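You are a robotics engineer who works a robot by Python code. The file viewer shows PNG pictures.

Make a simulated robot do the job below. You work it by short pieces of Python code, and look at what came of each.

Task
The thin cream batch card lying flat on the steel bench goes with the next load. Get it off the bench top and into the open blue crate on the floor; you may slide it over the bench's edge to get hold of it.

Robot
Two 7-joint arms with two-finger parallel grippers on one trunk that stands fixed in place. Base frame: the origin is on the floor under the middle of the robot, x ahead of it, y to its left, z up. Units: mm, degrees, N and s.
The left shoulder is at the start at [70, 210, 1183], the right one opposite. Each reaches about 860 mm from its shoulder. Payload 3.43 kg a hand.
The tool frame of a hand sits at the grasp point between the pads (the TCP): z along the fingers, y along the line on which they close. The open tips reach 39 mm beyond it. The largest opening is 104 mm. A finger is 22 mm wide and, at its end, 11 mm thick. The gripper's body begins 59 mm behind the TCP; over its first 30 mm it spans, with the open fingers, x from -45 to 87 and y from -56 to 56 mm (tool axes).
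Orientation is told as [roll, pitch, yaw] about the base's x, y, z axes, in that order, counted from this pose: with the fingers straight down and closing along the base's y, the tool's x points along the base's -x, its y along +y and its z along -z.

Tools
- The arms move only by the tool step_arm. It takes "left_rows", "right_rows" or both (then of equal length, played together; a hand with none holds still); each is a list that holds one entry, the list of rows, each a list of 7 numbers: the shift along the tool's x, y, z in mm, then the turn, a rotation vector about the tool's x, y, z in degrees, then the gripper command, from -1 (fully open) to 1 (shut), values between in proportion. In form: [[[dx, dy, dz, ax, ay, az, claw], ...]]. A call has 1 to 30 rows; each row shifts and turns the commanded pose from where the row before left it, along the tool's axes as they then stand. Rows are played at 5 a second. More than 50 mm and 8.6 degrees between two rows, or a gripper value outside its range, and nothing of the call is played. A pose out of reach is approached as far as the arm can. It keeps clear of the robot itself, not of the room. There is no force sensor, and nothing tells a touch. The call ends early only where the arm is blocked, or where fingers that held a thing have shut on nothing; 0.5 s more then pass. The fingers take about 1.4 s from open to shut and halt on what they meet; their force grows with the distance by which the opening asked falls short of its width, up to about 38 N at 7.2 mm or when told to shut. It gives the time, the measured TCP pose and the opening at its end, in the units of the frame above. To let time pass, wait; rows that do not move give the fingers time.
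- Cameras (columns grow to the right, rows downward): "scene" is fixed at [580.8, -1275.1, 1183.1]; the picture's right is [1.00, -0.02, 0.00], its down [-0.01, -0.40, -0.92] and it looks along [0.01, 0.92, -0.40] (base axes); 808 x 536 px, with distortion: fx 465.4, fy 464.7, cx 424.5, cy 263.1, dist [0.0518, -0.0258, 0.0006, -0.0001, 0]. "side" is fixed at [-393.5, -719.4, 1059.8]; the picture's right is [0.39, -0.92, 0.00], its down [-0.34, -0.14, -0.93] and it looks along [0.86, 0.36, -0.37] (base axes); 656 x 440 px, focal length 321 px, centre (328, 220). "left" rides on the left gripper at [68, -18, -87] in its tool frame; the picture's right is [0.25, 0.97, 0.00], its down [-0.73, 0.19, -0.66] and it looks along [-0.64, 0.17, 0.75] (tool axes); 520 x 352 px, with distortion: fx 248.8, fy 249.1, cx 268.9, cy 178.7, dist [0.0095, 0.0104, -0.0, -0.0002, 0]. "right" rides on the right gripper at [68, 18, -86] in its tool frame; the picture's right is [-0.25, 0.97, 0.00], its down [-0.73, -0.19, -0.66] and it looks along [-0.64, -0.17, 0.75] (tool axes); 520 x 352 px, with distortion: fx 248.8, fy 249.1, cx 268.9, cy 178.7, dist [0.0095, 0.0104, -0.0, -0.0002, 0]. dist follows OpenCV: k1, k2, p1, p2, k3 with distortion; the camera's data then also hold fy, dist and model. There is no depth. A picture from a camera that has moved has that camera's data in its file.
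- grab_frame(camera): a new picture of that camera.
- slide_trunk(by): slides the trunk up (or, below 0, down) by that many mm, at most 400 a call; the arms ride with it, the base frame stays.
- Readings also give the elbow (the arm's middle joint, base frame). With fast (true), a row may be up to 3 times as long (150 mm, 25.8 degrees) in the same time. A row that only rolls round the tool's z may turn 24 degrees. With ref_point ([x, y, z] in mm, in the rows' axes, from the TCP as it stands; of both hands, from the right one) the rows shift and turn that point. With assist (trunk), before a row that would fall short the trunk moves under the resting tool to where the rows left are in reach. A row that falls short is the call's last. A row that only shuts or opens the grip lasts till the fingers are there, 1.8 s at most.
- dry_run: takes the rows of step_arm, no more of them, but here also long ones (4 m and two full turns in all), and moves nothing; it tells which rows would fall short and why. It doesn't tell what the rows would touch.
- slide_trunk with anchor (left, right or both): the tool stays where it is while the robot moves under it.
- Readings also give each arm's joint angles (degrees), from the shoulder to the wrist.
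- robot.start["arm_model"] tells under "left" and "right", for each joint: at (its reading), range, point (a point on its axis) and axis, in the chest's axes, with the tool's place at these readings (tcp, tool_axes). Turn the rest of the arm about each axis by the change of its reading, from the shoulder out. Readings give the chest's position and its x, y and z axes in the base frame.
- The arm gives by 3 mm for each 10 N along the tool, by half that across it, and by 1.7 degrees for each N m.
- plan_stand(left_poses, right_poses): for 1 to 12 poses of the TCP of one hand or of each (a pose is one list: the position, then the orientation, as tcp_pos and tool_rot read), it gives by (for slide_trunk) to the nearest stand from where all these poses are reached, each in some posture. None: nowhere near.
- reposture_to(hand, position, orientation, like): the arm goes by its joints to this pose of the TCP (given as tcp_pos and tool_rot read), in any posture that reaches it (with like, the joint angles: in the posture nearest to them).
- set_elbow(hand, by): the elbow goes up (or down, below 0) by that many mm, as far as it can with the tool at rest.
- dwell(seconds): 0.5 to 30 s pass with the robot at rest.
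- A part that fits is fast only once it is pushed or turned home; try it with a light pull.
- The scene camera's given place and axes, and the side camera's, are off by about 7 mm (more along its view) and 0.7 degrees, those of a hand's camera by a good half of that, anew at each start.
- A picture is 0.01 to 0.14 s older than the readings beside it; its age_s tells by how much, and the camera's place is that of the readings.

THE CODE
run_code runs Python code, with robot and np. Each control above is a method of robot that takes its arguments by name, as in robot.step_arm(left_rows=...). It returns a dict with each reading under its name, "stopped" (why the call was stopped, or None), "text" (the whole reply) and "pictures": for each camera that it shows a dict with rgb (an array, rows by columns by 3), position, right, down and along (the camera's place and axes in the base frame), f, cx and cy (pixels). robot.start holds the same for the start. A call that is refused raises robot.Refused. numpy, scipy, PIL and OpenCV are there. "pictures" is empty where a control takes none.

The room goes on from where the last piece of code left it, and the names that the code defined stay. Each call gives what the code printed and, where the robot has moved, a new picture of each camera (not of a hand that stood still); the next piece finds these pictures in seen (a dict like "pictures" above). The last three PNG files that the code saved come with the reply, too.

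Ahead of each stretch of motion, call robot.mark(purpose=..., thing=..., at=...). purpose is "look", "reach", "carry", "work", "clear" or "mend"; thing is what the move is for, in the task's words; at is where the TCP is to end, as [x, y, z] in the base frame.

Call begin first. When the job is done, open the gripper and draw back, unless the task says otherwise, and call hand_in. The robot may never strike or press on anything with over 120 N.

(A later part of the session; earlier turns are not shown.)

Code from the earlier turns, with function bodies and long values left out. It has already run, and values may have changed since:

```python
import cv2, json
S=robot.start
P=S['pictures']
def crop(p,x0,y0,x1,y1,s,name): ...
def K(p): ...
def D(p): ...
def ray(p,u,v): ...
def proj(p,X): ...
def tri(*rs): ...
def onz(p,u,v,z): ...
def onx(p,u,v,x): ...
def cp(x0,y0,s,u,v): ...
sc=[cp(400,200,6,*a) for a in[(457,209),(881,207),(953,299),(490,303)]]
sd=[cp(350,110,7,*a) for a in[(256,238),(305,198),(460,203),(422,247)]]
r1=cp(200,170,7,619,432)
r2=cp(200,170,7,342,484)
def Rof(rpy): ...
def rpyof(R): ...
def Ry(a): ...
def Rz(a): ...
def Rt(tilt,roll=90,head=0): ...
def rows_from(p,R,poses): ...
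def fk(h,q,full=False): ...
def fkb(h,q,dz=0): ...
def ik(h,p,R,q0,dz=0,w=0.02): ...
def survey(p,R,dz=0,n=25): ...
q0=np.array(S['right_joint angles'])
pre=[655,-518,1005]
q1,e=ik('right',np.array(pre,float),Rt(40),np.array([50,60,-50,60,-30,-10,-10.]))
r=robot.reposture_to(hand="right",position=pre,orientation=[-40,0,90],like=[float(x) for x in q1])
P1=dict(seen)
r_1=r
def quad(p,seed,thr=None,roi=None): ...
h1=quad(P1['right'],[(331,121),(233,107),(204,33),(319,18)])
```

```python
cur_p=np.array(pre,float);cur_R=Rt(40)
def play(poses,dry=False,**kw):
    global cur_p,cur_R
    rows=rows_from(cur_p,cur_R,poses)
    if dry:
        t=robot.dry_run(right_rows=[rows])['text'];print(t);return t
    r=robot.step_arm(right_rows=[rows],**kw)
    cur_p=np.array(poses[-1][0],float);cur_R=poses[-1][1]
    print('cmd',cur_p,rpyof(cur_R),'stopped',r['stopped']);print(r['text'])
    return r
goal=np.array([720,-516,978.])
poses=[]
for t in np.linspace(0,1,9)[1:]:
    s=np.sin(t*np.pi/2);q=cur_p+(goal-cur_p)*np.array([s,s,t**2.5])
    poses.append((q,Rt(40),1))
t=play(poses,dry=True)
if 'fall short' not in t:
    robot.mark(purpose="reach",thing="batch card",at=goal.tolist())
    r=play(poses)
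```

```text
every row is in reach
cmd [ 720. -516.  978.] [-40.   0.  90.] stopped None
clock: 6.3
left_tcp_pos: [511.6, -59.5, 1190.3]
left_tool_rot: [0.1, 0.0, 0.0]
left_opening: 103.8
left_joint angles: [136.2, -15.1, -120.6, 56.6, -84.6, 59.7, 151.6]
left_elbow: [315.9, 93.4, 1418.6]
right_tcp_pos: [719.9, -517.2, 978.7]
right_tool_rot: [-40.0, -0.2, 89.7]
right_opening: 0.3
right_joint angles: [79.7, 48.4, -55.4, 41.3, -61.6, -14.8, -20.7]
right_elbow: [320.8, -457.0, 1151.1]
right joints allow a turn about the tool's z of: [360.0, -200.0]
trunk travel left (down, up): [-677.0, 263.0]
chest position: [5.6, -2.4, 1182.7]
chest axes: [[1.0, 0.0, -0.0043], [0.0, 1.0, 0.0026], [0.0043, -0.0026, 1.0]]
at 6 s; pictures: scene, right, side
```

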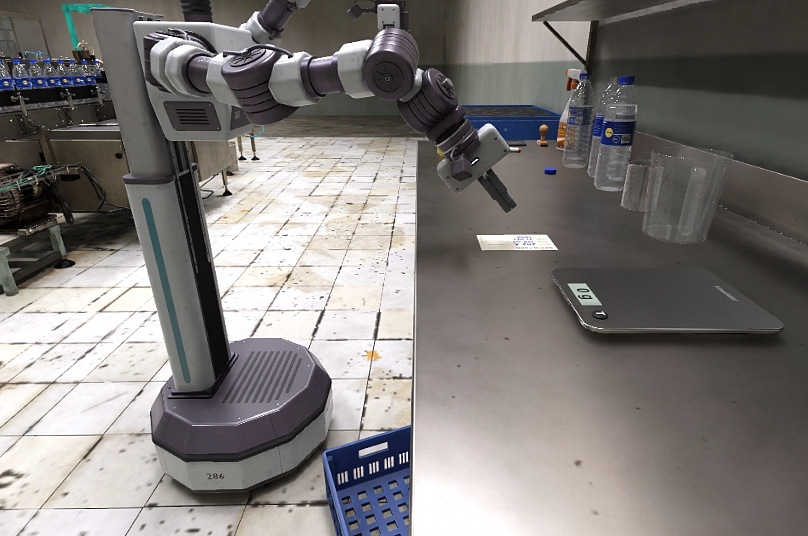

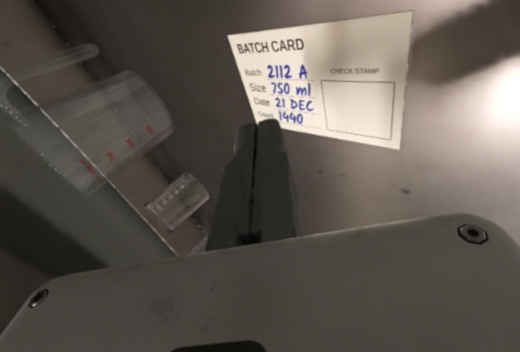

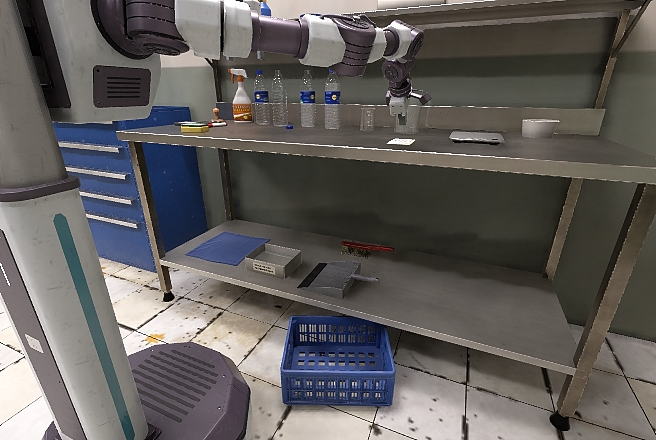

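```python
P2=dict(seen);r_2=r
h2=quad(P2['right'],[(400,149),(256,127),(228,36),(413,10)]);print(h2)
for i in range(4): print(tri(ray(P2['right'],*h2[i]),ray(P1['right'],*h1[i])))
for z in (894,898,902):
    X=np.array([onz(P2['right'],*a,z) for a in h2]);print(z,X[:,:2].ravel(),np.linalg.norm(X-np.roll(X,-1,0),axis=1))
pp=np.array(r['right_tcp_pos']);RR=Rof(r['right_tool_rot'])
for L in (39,45,50):
    T=[pp+RR@np.array([11,y,L]) for y in (0,11)]
    print(L,T[1],{k:proj(P2[k],T).ravel() for k in ('scene','side','right')})
crop(P2['scene'],420,110,580,260,6,'a.png')
crop(P2['side'],370,70,440,170,9,'b.png')
crop(P2['right'],200,0,440,260,4,'c.png')
```

```text
[[398.7 149.3]
 [256.3 123.7]
 [226.6  34.9]
 [412.2  11.1]]
(array([ 691.4, -474.5,  892.9]), [0.5, 0.5])
(array([ 819.6, -474.8,  894.7]), [0.5, 0.5])
(array([ 826.9, -551. ,  889.3]), [0.3, 0.3])
(array([ 691.5, -551.5,  892.9]), [0.5, 0.5])
894 [ 691.2 -474.8  821.1 -473.7  821.3 -551.8  691.2 -551.2] [129.9  78.1 130.   76.5]
898 [ 690.  -477.9  816.2 -476.9  816.3 -552.7  690.  -552.2] [126.2  75.9 126.3  74.3]
902 [ 688.8 -481.1  811.3 -480.   811.4 -553.7  688.8 -553.1] [122.4  73.6 122.6  72.1]
39 [ 736.5 -528.2  941.7] {'scene': array([515.7, 212.9, 510.3, 216.9]), 'side': array([405.8, 126.8, 405.1, 129.2]), 'right': array([261.8, 107.9, 281.7, 103. ])}
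45 [ 740.3 -528.2  937.1] {'scene': array([517.8, 215.5, 512.4, 219.5]), 'side': array([405.9, 128.1, 405.2, 130.5]), 'right': array([262. , 103.2, 281.2,  98.3])}
50 [ 743.6 -528.2  933.3] {'scene': array([519.5, 217.7, 514.1, 221.7]), 'side': array([406. , 129.2, 405.3, 131.6]), 'right': array([262.2,  99.4, 280.9,  94.7])}
at 6 s; pictures: a.png, b.png, c.png
```

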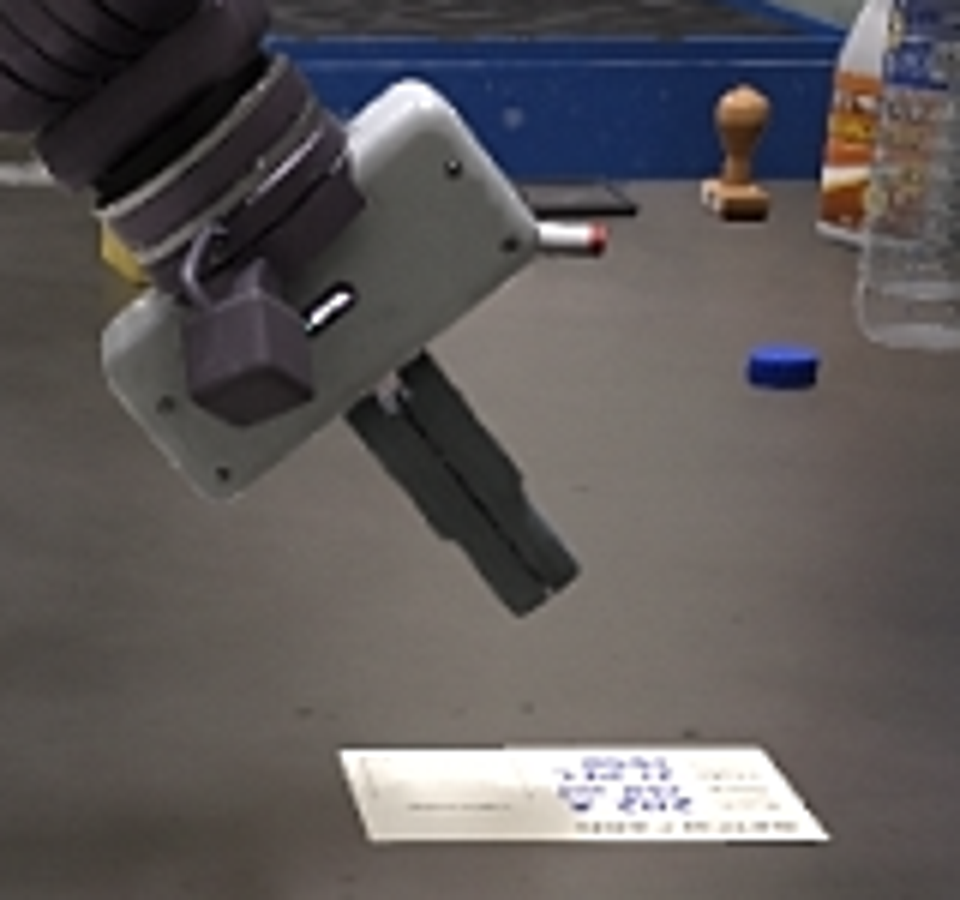

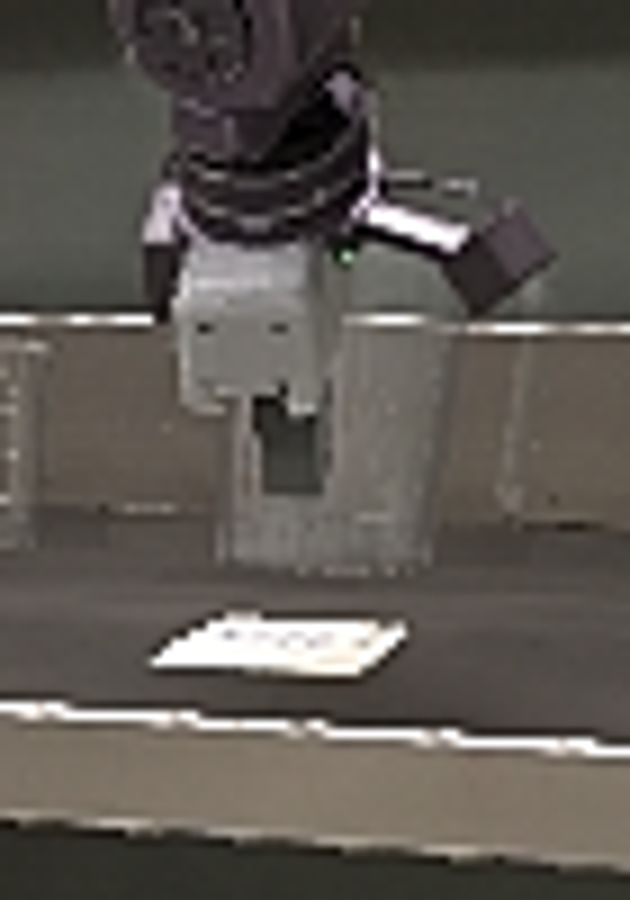

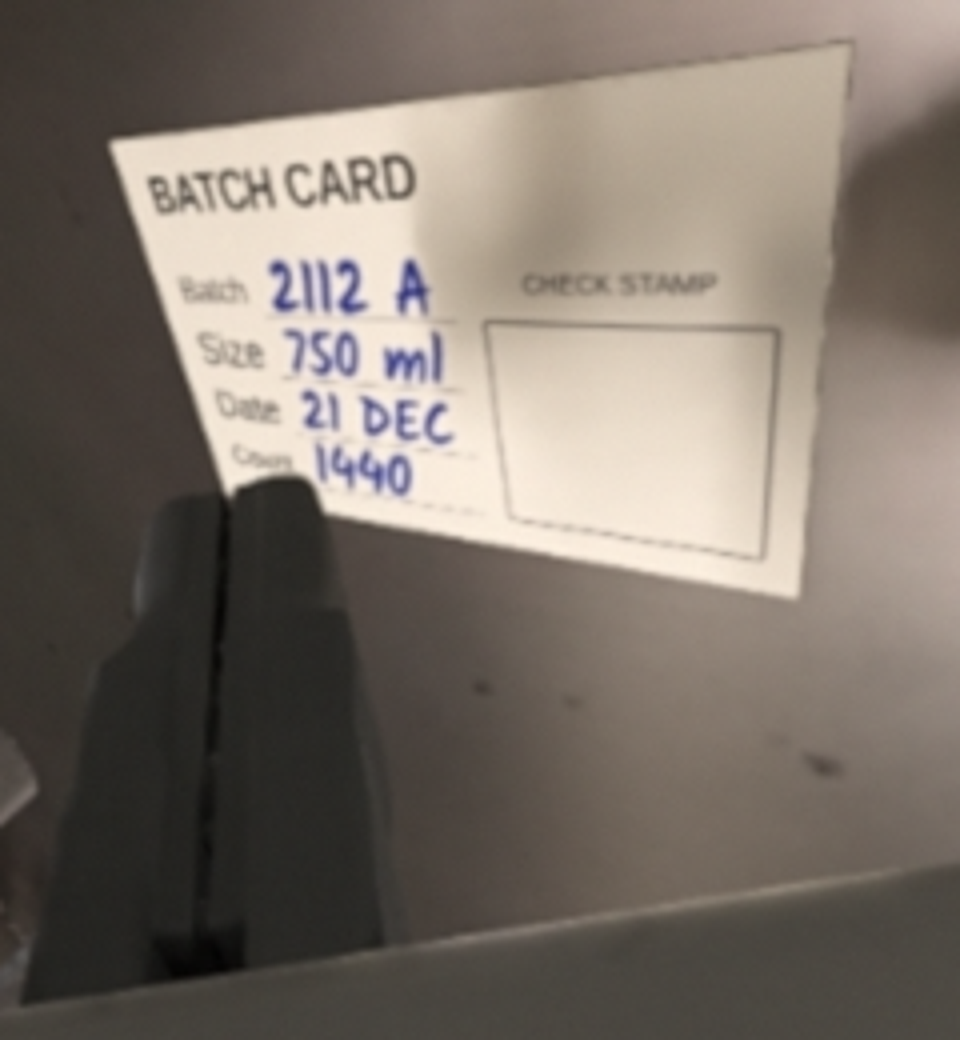

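```python
ts=cp(420,110,6,521,617);td=cp(370,70,9,323,495)
print(tri(ray(P['scene'],*ts),ray(P['side'],*td)))
def ony(p,u,v,y):
    o,d=ray(p,u,v);return o+d*(y-o[1])/d[1]
print('scene tip',ony(P['scene'],*ts,-527.5),'card',ony(P['scene'],*sc[0],-477),ony(P['scene'],*sc[3],-552.5))
print('side tip',onx(P['side'],*td,724),'card',onx(P['side'],*sd[0],688),onx(P['side'],*sd[3],688),onx(P['side'],*sd[1],815))
print('open tip scene',ony(P['scene'],*cp(400,110,6,316,700),-529), 'model',np.array(r_1['right_tcp_pos'])+Rof(r_1['right_tool_rot'])@[11,62,39])
print('open tip side',onx(P['side'],*cp(370,70,9,272,591),634))
for L in (16,18,20): print(L,pp+RR@np.array([11,10,L]),proj(P2['right'],pp+RR@np.array([11,0,L])))
play([(np.array([744,-515,925.]),Rt(45),1),(np.array([744,-515,912.]),Rt(45),1),(np.array([585,-515,912.]),Rt(45),1),(np.array([540,-515,950.]),Rt(60),0),(np.array([480,-515,900.]),Rt(88),0),(np.array([540,-515,900.]),Rt(88),0)],dry=True)
```

```text
(array([ 728.8, -529.9,  954.3]), [3.7, 3.7])
scene tip [ 729.4 -527.5  949.7] card [ 686.5 -477.   892.4] [ 686.9 -552.5  892. ]
side tip [ 724.  -529.7  958.2] card [ 688.  -477.5  898.4] [ 688.  -555.6  898.7] [ 815.  -473.6  901.5]
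open tip scene [ 639.2 -529.   926.3] model [ 633.7 -529.1  934.1]
open tip side [ 634.  -530.5  934.1]
16 [ 722.5 -528.1  960. ] [[260.8 129.6]]
18 [ 723.8 -528.1  958.4] [[260.9 127.5]]
20 [ 725.  -528.2  956.9] [[261.  125.4]]
every row is in reach
at 6 s; pictures: scene, side
```

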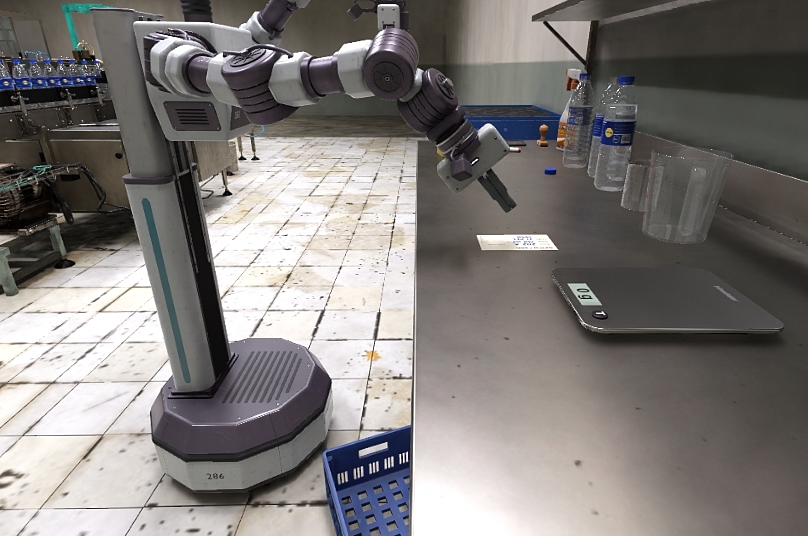

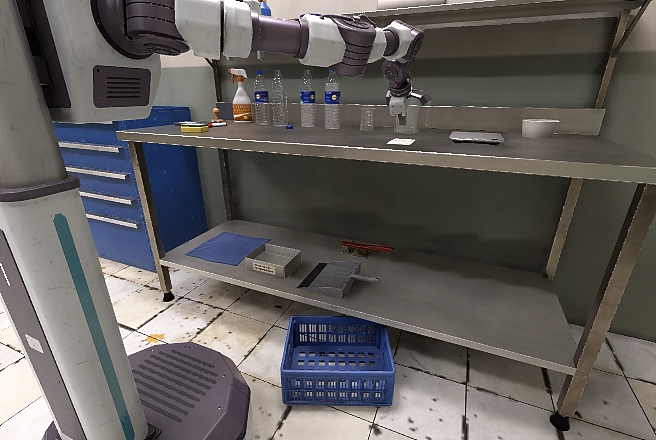

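```python
goal=np.array([742,-515,917.])
poses=[(cur_p+(goal-cur_p)*np.array([a,a,b]),Rt(40+5*a),1) for a,b in [(.3,.2),(.65,.47),(.9,.7),(1,.85),(1,.93),(1,.975),(1,1)]]
robot.mark(purpose="reach",thing="batch card",at=goal.tolist())
r=play(poses)
pc={k:robot.grab_frame(camera=k)['pictures'][k] for k in ('scene','right')}
crop(pc['scene'],420,170,580,270,6,'a.png');crop(pc['right'],0,0,520,352,2,'c.png')
```

```text
cmd [ 742. -515.  917.] [-45.  -0.  90.] stopped None
clock: 8.0
left_tcp_pos: [511.1, -60.0, 1192.3]
left_tool_rot: [0.1, -0.1, 0.0]
left_opening: 103.8
left_joint angles: [136.2, -15.1, -120.7, 56.5, -84.6, 59.8, 151.6]
left_elbow: [316.5, 92.6, 1411.7]
right_tcp_pos: [742.6, -514.7, 922.1]
right_tool_rot: [-45.4, 0.0, 90.1]
right_opening: 0.3
right_joint angles: [71.9, 45.7, -55.2, 37.1, -47.6, -9.1, -26.0]
right_elbow: [325.2, -446.5, 1118.8]
right joints allow a turn about the tool's z of: [360.0, -200.0]
trunk travel left (down, up): [-677.0, 263.0]
chest position: [4.2, -1.6, 1183.1]
chest axes: [[1.0, 0.0, -0.0034], [0.0, 1.0, 0.0019], [0.0034, -0.0019, 1.0]]
at 8 s; pictures: scene, right, side, a.png, c.png
```

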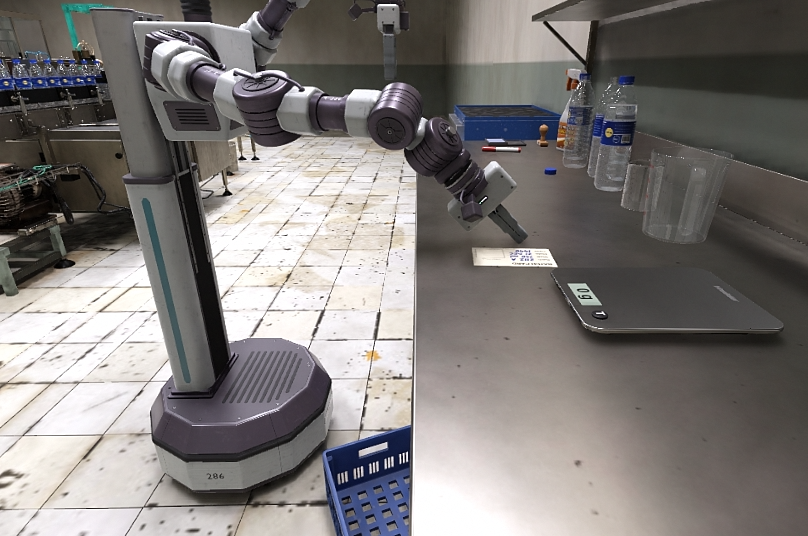

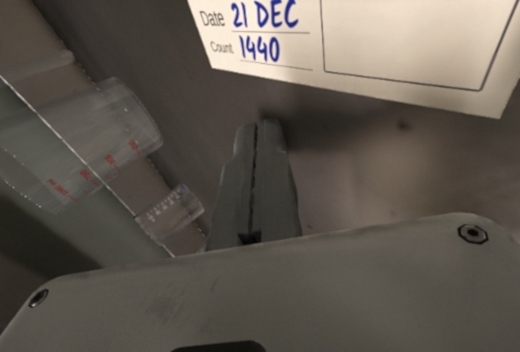

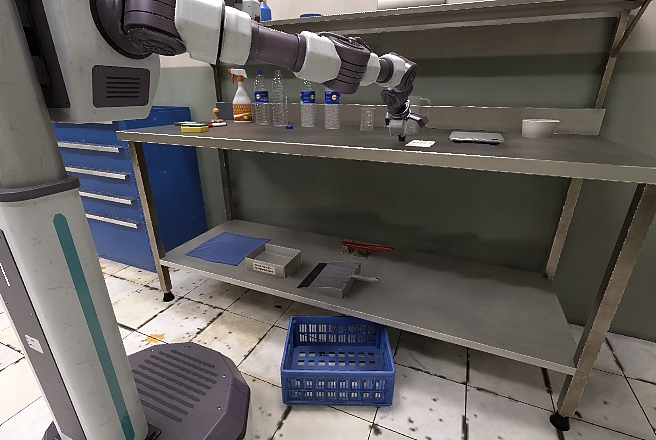

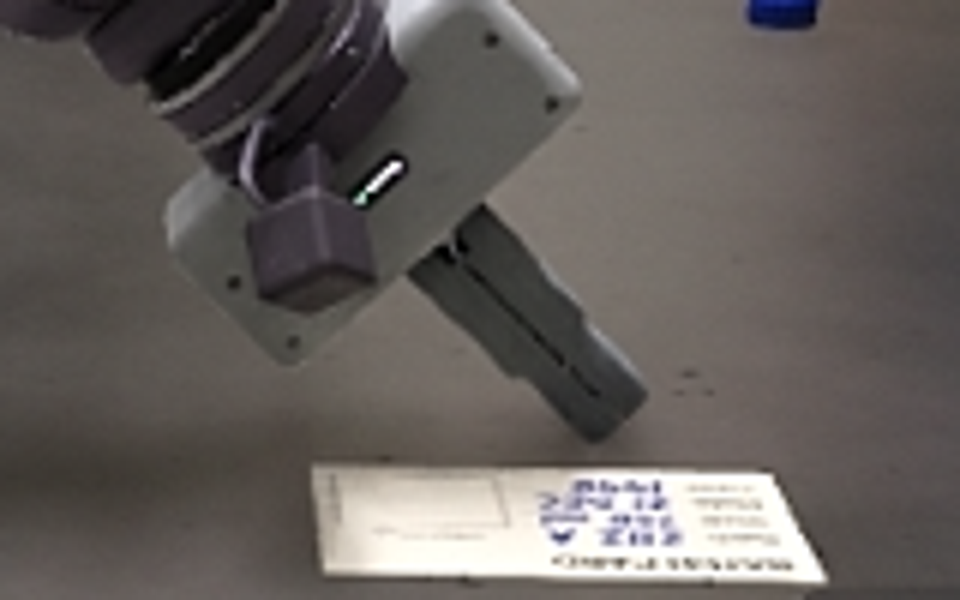

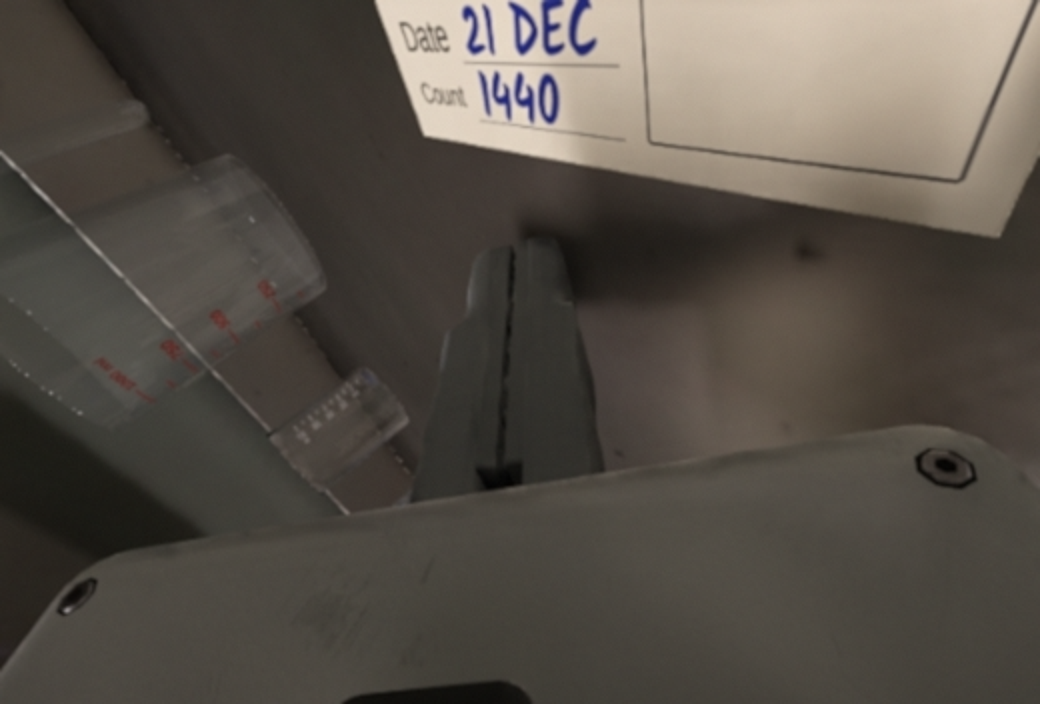

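```python
P3=dict(seen);r_3=r
s3=quad(P3['scene'],[cp(420,170,6,*a) for a in [(311,465),(772,472),(828,584),(323,574)]])
s0=quad(P['scene'],sc)
X0=np.array([onz(P['scene'],*a,892.3) for a in s0]);X3=np.array([onz(P['scene'],*a,892.3) for a in s3])
print(X0,X3,X3.mean(0)-X0.mean(0))
for z in (896,899,902): print(z,onz(P3['right'],499.5,118.5,z),onz(P3['right'],211.5,67.5,z),'tip',onz(P3['right'],277,120,z))
print('tip scene',ony(P['scene'],*cp(420,170,6,597,444),-525))
print('scale',[onz(P['scene'],*a,910) for a in [(552,269),(707,269),(783,330),(583,330)]])
```

```text
[[ 686.6 -477.9  892.3]
 [ 814.9 -478.6  892.3]
 [ 815.2 -553.2  892.3]
 [ 686.7 -551.2  892.3]] [[ 671.6 -540.9  892.3]
 [ 799.3 -548.9  892.3]
 [ 795.3 -620.1  892.3]
 [ 666.8 -617.   892.3]] [-17.6 -66.5   0. ]
896 [ 673.6 -540.5  896. ] [ 802.5 -547.3  896. ] tip [ 757.5 -522.9  896. ]
899 [ 673.3 -542.2  899. ] [ 797.  -548.8  899. ] tip [ 753.8 -525.4  899. ]
902 [ 673.1 -544.   902. ] [ 791.4 -550.3  902. ] tip [ 750.1 -527.8  902. ]
tip scene [ 755.8 -525.   892.6]
scale [array([ 771.7, -671.4,  910. ]), array([ 988.2, -674.2,  910. ]), array([ 977.8, -835.8,  910. ]), array([ 762. , -834.8,  910. ])]
at 8 s; pictures: none, as the robot has not moved
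```

```python
pc=robot.grab_frame(camera='scene')['pictures']['scene'];print(quad(pc,s3)-s3)
goal=np.array([721,-582,920.])
poses=[(np.array(a,float),Rt(45),1) for a in [(742,-515,929),(740,-521,939),(734,-540,944),(727,-562,943),(722.5,-577,937),(721,-582,929),(721,-582,924),(721,-582,921.5),goal]]
t=play(poses,dry=True)
if 'fall short' not in t:
    robot.mark(purpose="mend",thing="batch card",at=goal.tolist())
    r=play(poses)
    pc={k:robot.grab_frame(camera=k)['pictures'][k] for k in ('scene','right')}
    crop(pc['scene'],420,180,580,280,6,'a.png')
```

```text
[[-0.  -0.1]
 [ 0.1  0.1]
 [-0.2 -0.4]
 [ 0.1  0.1]]
every row is in reach
cmd [ 721. -582.  920.] [-45.  -0.  90.] stopped None
clock: 10.1
left_tcp_pos: [511.5, -60.3, 1192.0]
left_tool_rot: [0.1, 0.0, 0.0]
left_opening: 103.8
left_joint angles: [136.2, -15.2, -120.8, 56.4, -84.6, 60.0, 151.4]
left_elbow: [316.1, 94.5, 1413.8]
right_tcp_pos: [723.0, -584.0, 922.0]
right_tool_rot: [-45.2, -0.1, 90.1]
right_opening: 0.3
right_joint angles: [82.5, 44.7, -90.2, 20.5, -39.6, 19.2, -15.3]
right_elbow: [340.1, -437.6, 1147.6]
right joints allow a turn about the tool's z of: [190.0, -200.0]
trunk travel left (down, up): [-677.0, 263.0]
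chest position: [5.5, -3.5, 1181.7]
chest axes: [[1.0, -0.0001, -0.0038], [0.0001, 1.0, 0.0023], [0.0038, -0.0023, 1.0]]
at 10 s; pictures: scene, right, side, a.png
```

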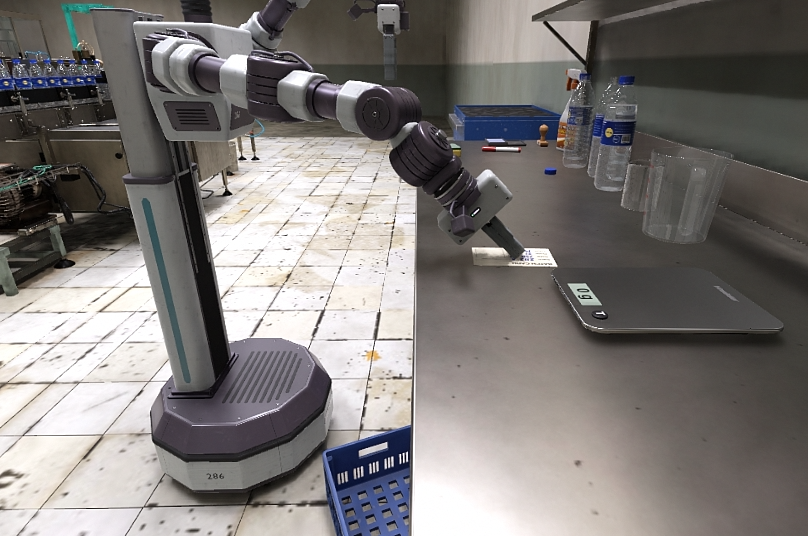

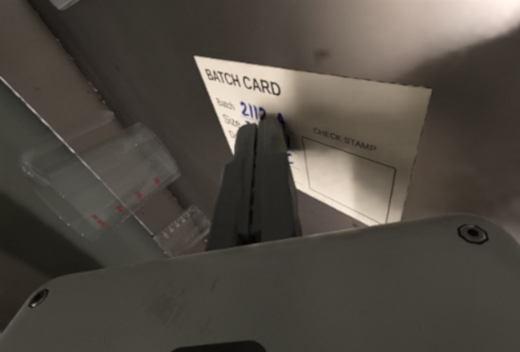

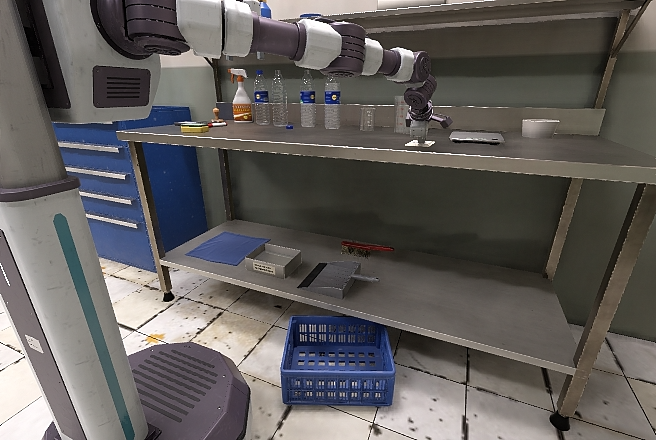

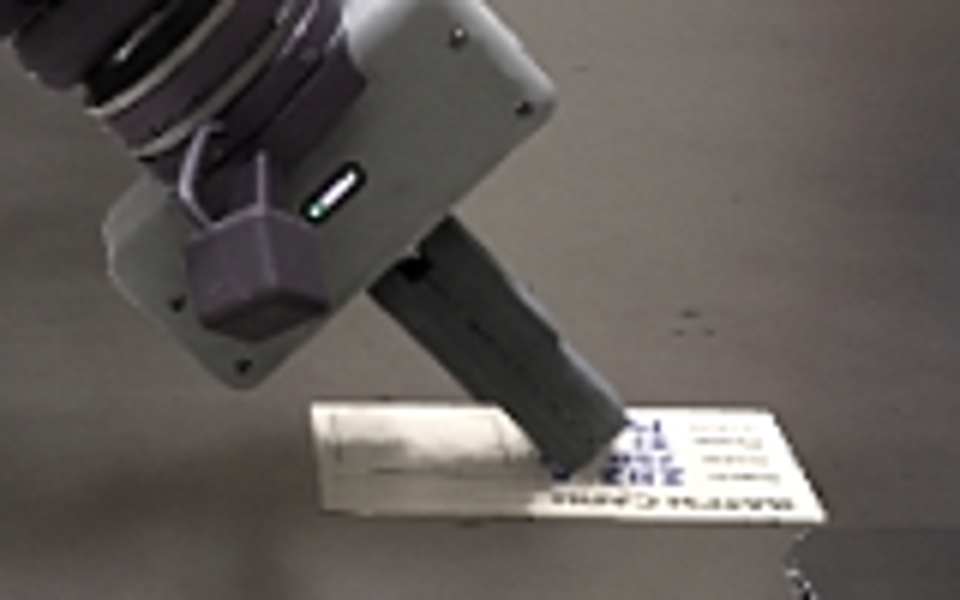

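```python
P4=dict(seen);r_4=r
goal=np.array([626,-582,919.])
xs=[718,711,701,689,677,665,653,641,632,626]
poses=[(np.array([x,-582,919.]),Rt(45),1) for x in xs]
t=play(poses,dry=True)
if 'fall short' not in t:
    robot.mark(purpose="work",thing="batch card",at=[580,-582,919])
    r=play(poses)
    pc={k:robot.grab_frame(camera=k)['pictures'][k] for k in ('scene','right')}
    crop(pc['scene'],360,180,520,280,6,'a.png')
```

```text
every row is in reach
cmd [ 626. -582.  919.] [-45.  -0.  90.] stopped None
clock: 12.4
left_tcp_pos: [511.6, -60.1, 1191.9]
left_tool_rot: [0.1, 0.0, 0.0]
left_opening: 103.8
left_joint angles: [136.2, -15.3, -121.1, 56.2, -84.6, 60.2, 151.3]
left_elbow: [316.1, 94.5, 1413.8]
right_tcp_pos: [625.6, -580.5, 922.0]
right_tool_rot: [-45.6, -0.1, 90.1]
right_opening: 0.3
right_joint angles: [70.9, 71.4, -75.8, 68.7, -38.5, -0.3, -5.6]
right_elbow: [207.5, -536.3, 1139.7]
right joints allow a turn about the tool's z of: [360.0, -180.0]
trunk travel left (down, up): [-677.0, 263.0]
chest position: [4.6, -1.9, 1182.4]
chest axes: [[1.0, 0.0001, -0.0033], [-0.0001, 1.0, 0.0023], [0.0033, -0.0023, 1.0]]
at 12 s; pictures: scene, right, side, a.png
```

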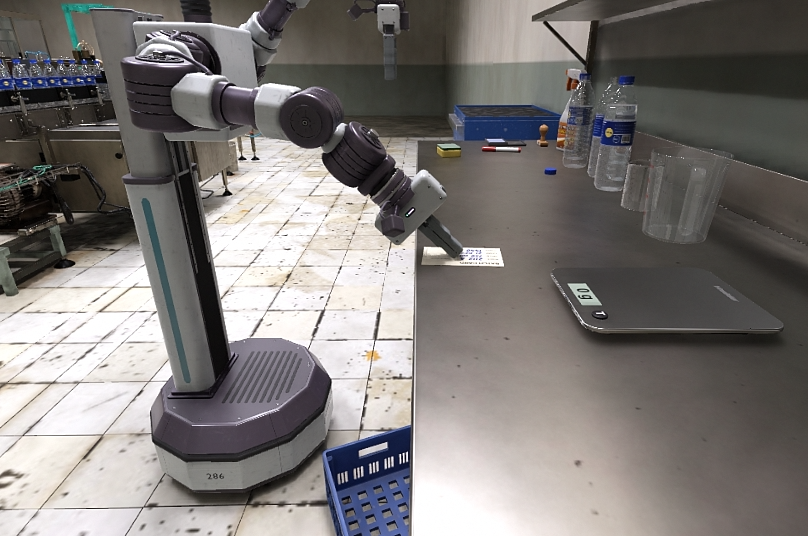

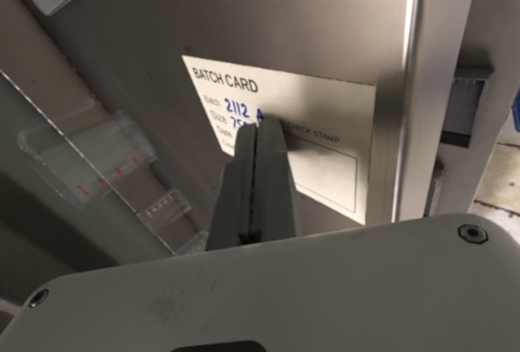

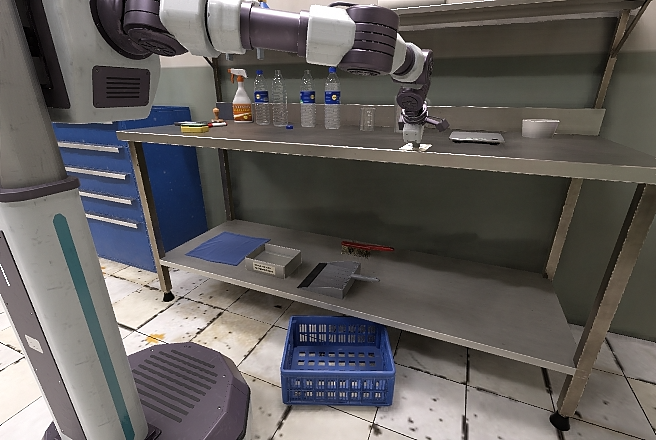

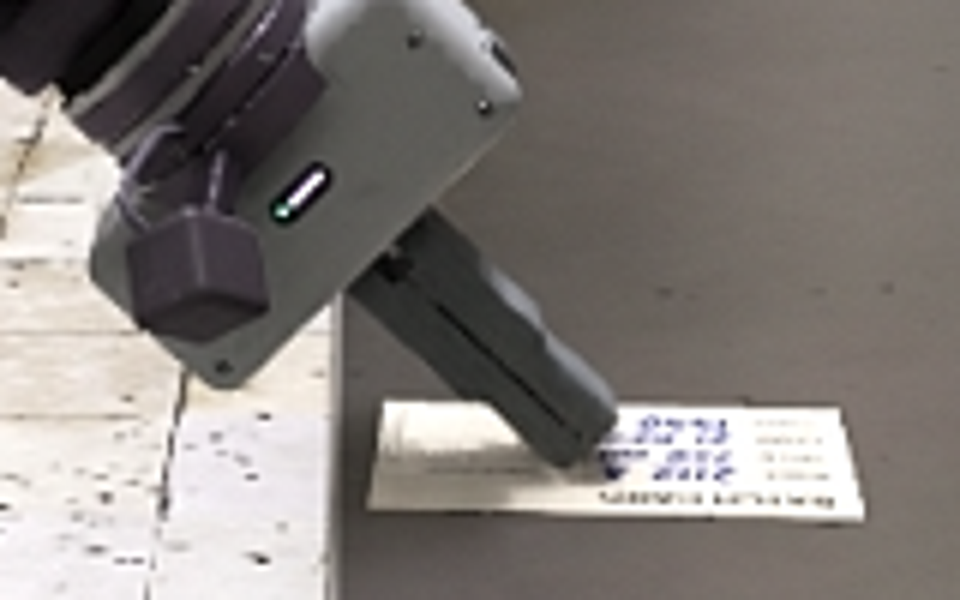

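```python
P5=dict(seen);r_5=r
s5=np.array([cp(360,180,6,*a) for a in [(384,402),(838,409),(866,521),(366,509)]])
X5=np.array([onz(P['scene'],*a,892.3) for a in s5]);print(X5,X5.mean(0))
print('tip',ony(P['scene'],*cp(360,180,6,565,468),-591))
print('edge',[onz(P['scene'],*cp(360,180,6,*a),892.3) for a in [(327,455),(341,455)]])
for a in [(377,86),(364,226),(182,55),(277,120),(404,88),(413,88),(393,210),(400,210),(457,88)]: print(a,onz(P5['right'],*a,898))
print(np.asarray(P5['scene']['rgb'])[256,410:428].mean(1))
crop(P5['right'],160,0,520,260,3,'c.png')
```

```text
[[ 590.5 -535.8  892.3]
 [ 718.6 -543.3  892.3]
 [ 713.1 -621.3  892.3]
 [ 584.8 -611.6  892.3]] [ 651.8 -578.   892.3]
tip [ 638.  -591.   894.8]
edge [array([ 574.5, -574.9,  892.3]), array([ 578.3, -575. ,  892.3])]
(377, 86) [ 588.8 -613.   898. ]
(364, 226) [ 593.9 -538.2  898. ]
(182, 55) [ 714.3 -620.6  898. ]
(277, 120) [ 640.4 -590.5  898. ]
(404, 88) [ 580.8 -613.2  898. ]
(413, 88) [ 578.4 -613.4  898. ]
(393, 210) [ 580.5 -559.6  898. ]
(400, 210) [ 577.7 -561.3  898. ]
(457, 88) [ 568.3 -614.3  898. ]
[227.3 226.3 226.  230.7 204.7 134.3  82.   51.   54.3  53.3  54.3  50.3
  68.3 129.7 123.7 117.3 123.7 142.7]
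at 12 s; pictures: c.png
```

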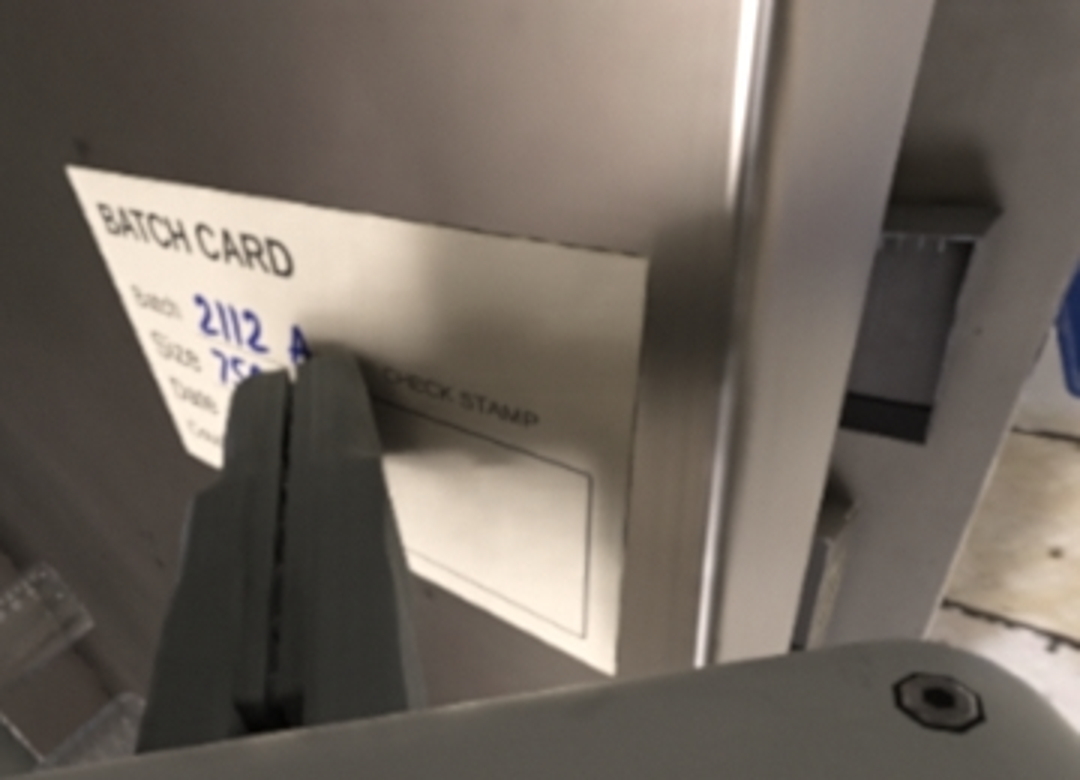

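```python
xs=[624,619,612,604,596,588,581,576,573]
poses=[(np.array([x,-582,918.3]),Rt(45),1) for x in xs]
robot.mark(purpose="work",thing="batch card",at=[573,-582,918.3])
r=play(poses)
pc={k:robot.grab_frame(camera=k)['pictures'][k] for k in ('scene','right')}
crop(pc['scene'],340,180,500,280,6,'a.png');crop(pc['right'],160,0,520,260,3,'c.png')
```

```text
cmd [ 573.  -582.   918.3] [-45.  -0.  90.] stopped None
clock: 14.5
left_tcp_pos: [511.6, -60.1, 1191.8]
left_tool_rot: [0.1, 0.0, 0.0]
left_opening: 103.8
left_joint angles: [136.2, -15.3, -121.2, 56.2, -84.5, 60.2, 151.2]
left_elbow: [313.7, 92.7, 1413.6]
right_tcp_pos: [573.2, -580.8, 922.5]
right_tool_rot: [-45.7, -0.1, 90.1]
right_opening: 0.3
right_joint angles: [66.1, 80.5, -75.0, 81.7, -35.0, -2.1, -1.5]
right_elbow: [150.0, -556.7, 1154.9]
right joints allow a turn about the tool's z of: [180.0, -170.0]
trunk travel left (down, up): [-677.0, 263.0]
chest position: [4.4, -1.9, 1182.4]
chest axes: [[1.0, 0.0001, -0.0031], [-0.0001, 1.0, 0.0022], [0.0031, -0.0022, 1.0]]
at 15 s; pictures: scene, right, side, a.png, c.png
```

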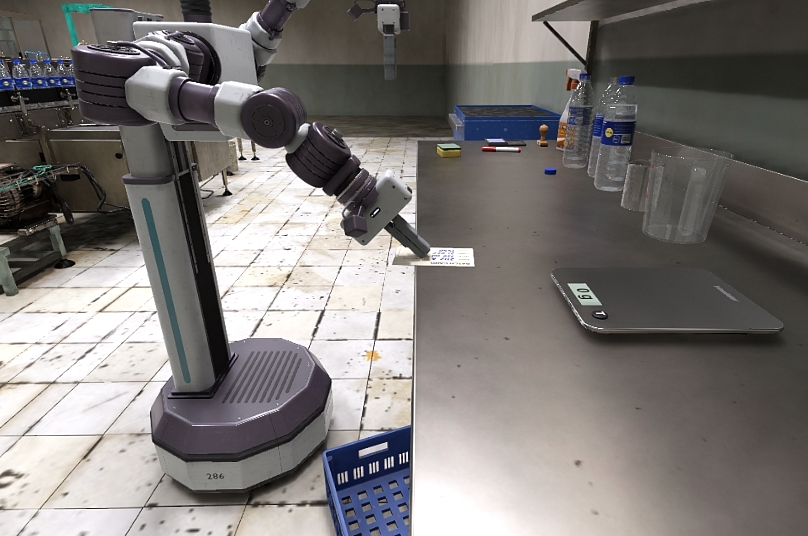

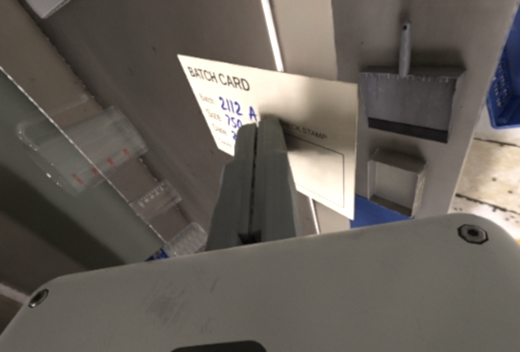

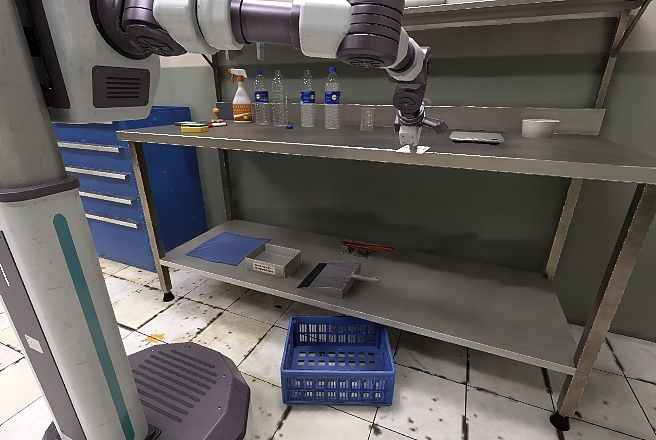

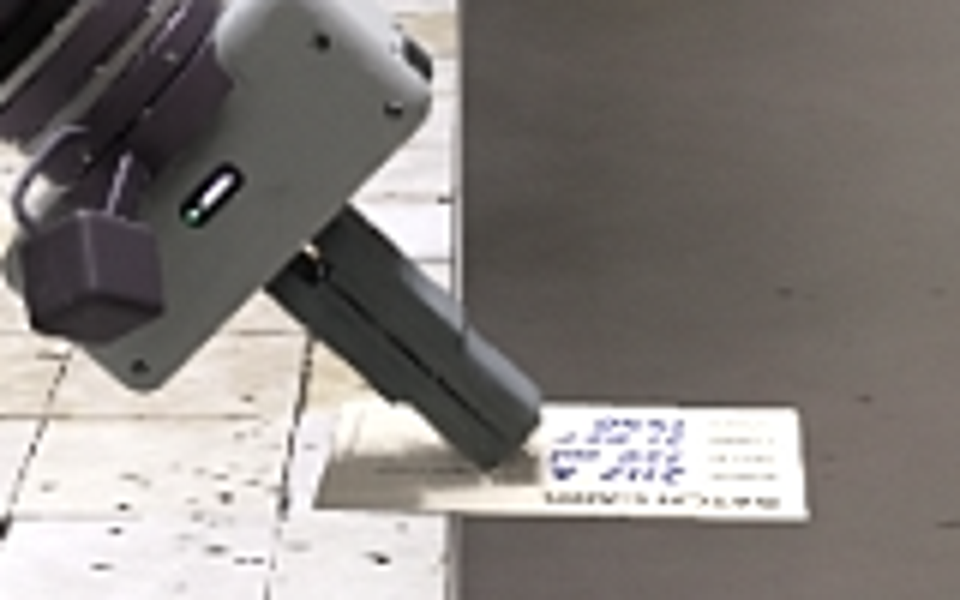

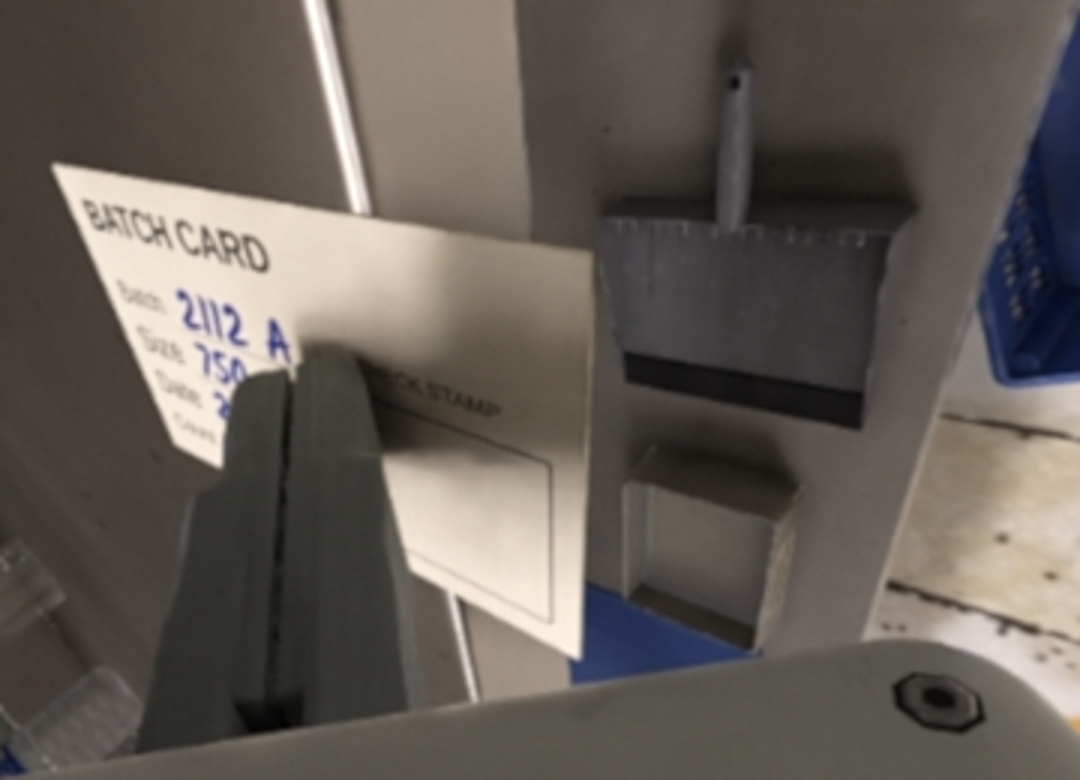

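```python
P6=dict(seen);r_6=r
s6=np.array([cp(340,180,6,*a) for a in [(343,402),(797,409),(810,521),(311,509)]])
X6=np.array([onz(P['scene'],*a,892.3) for a in s6]);print(X6,X6.mean(0),'tip',ony(P['scene'],*cp(340,180,6,488,470),-591))
def claw(w): return 1-2*w/104
g=claw(30)
way=[(573,-581.5,926,45,1),(571,-581,938,46,1),(563,-580,948,50,1),(549,-579,954,56,g),(532,-578,956,62,g),(514,-577,954,68,g),(498,-576,947,74,g),(487,-575,936,80,g),(482,-575,923,85,g),(482,-575,911,88.5,g),(485,-575,904,90,g),(489,-575,902,90,g)]
poses=[(np.array(w[:3],float),Rt(w[3]),w[4]) for w in way]
for q,Q,_ in poses: print(q+Q@[0,26,35],end=' ')
t=play(poses,dry=True)
if 'fall short' not in t:
    robot.mark(purpose="reach",thing="batch card",at=[543,-575,902])
    r=play(poses)
    pc={k:robot.grab_frame(camera=k)['pictures'][k] for k in ('scene','right')}
    crop(pc['scene'],320,200,480,300,6,'a.png');crop(pc['right'],100,0,460,260,3,'c.png')
```

```text
[[ 544.8 -535.1  892.3]
 [ 673.2 -542.5  892.3]
 [ 668.  -620.6  892.3]
 [ 539.5 -610.9  892.3]] [ 606.4 -577.3  892.3] tip [ 585.5 -591.   894.6]
[ 579.4 -581.5  882.9] [ 578.1 -581.   895. ] [ 573.1 -580.   905.6] [ 563.5 -579.   912.9] [ 550.7 -578.   916.6] [ 536.7 -577.   916.8] [ 524.5 -576.   912.4] [ 517.  -575.   904.3] [ 514.6 -575.   894. ] [ 516.3 -575.   884.1] [ 520. -575.  878.] [ 524. -575.  876.] every row is in reach
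cmd [ 489. -575.  902.] [-90.   0.  90.] stopped None
clock: 18.0
left_tcp_pos: [511.6, -60.2, 1191.0]
left_tool_rot: [0.1, 0.0, 0.0]
left_opening: 103.8
left_joint angles: [136.2, -15.3, -121.2, 56.2, -84.5, 60.2, 151.2]
left_elbow: [313.7, 92.7, 1413.6]
right_tcp_pos: [490.9, -575.6, 900.2]
right_tool_rot: [-89.6, -0.3, 90.2]
right_opening: 30.1
right_joint angles: [36.7, 80.6, -102.0, 83.1, 65.0, -2.6, -1.2]
right_elbow: [115.5, -556.1, 1105.4]
right joints allow a turn about the tool's z of: [170.0, -170.0]
trunk travel left (down, up): [-677.0, 263.0]
chest position: [4.1, -2.8, 1181.8]
chest axes: [[1.0, 0.0, -0.0031], [0.0, 1.0, 0.003], [0.0031, -0.003, 1.0]]
at 18 s; pictures: scene, right, side, a.png, c.png
```

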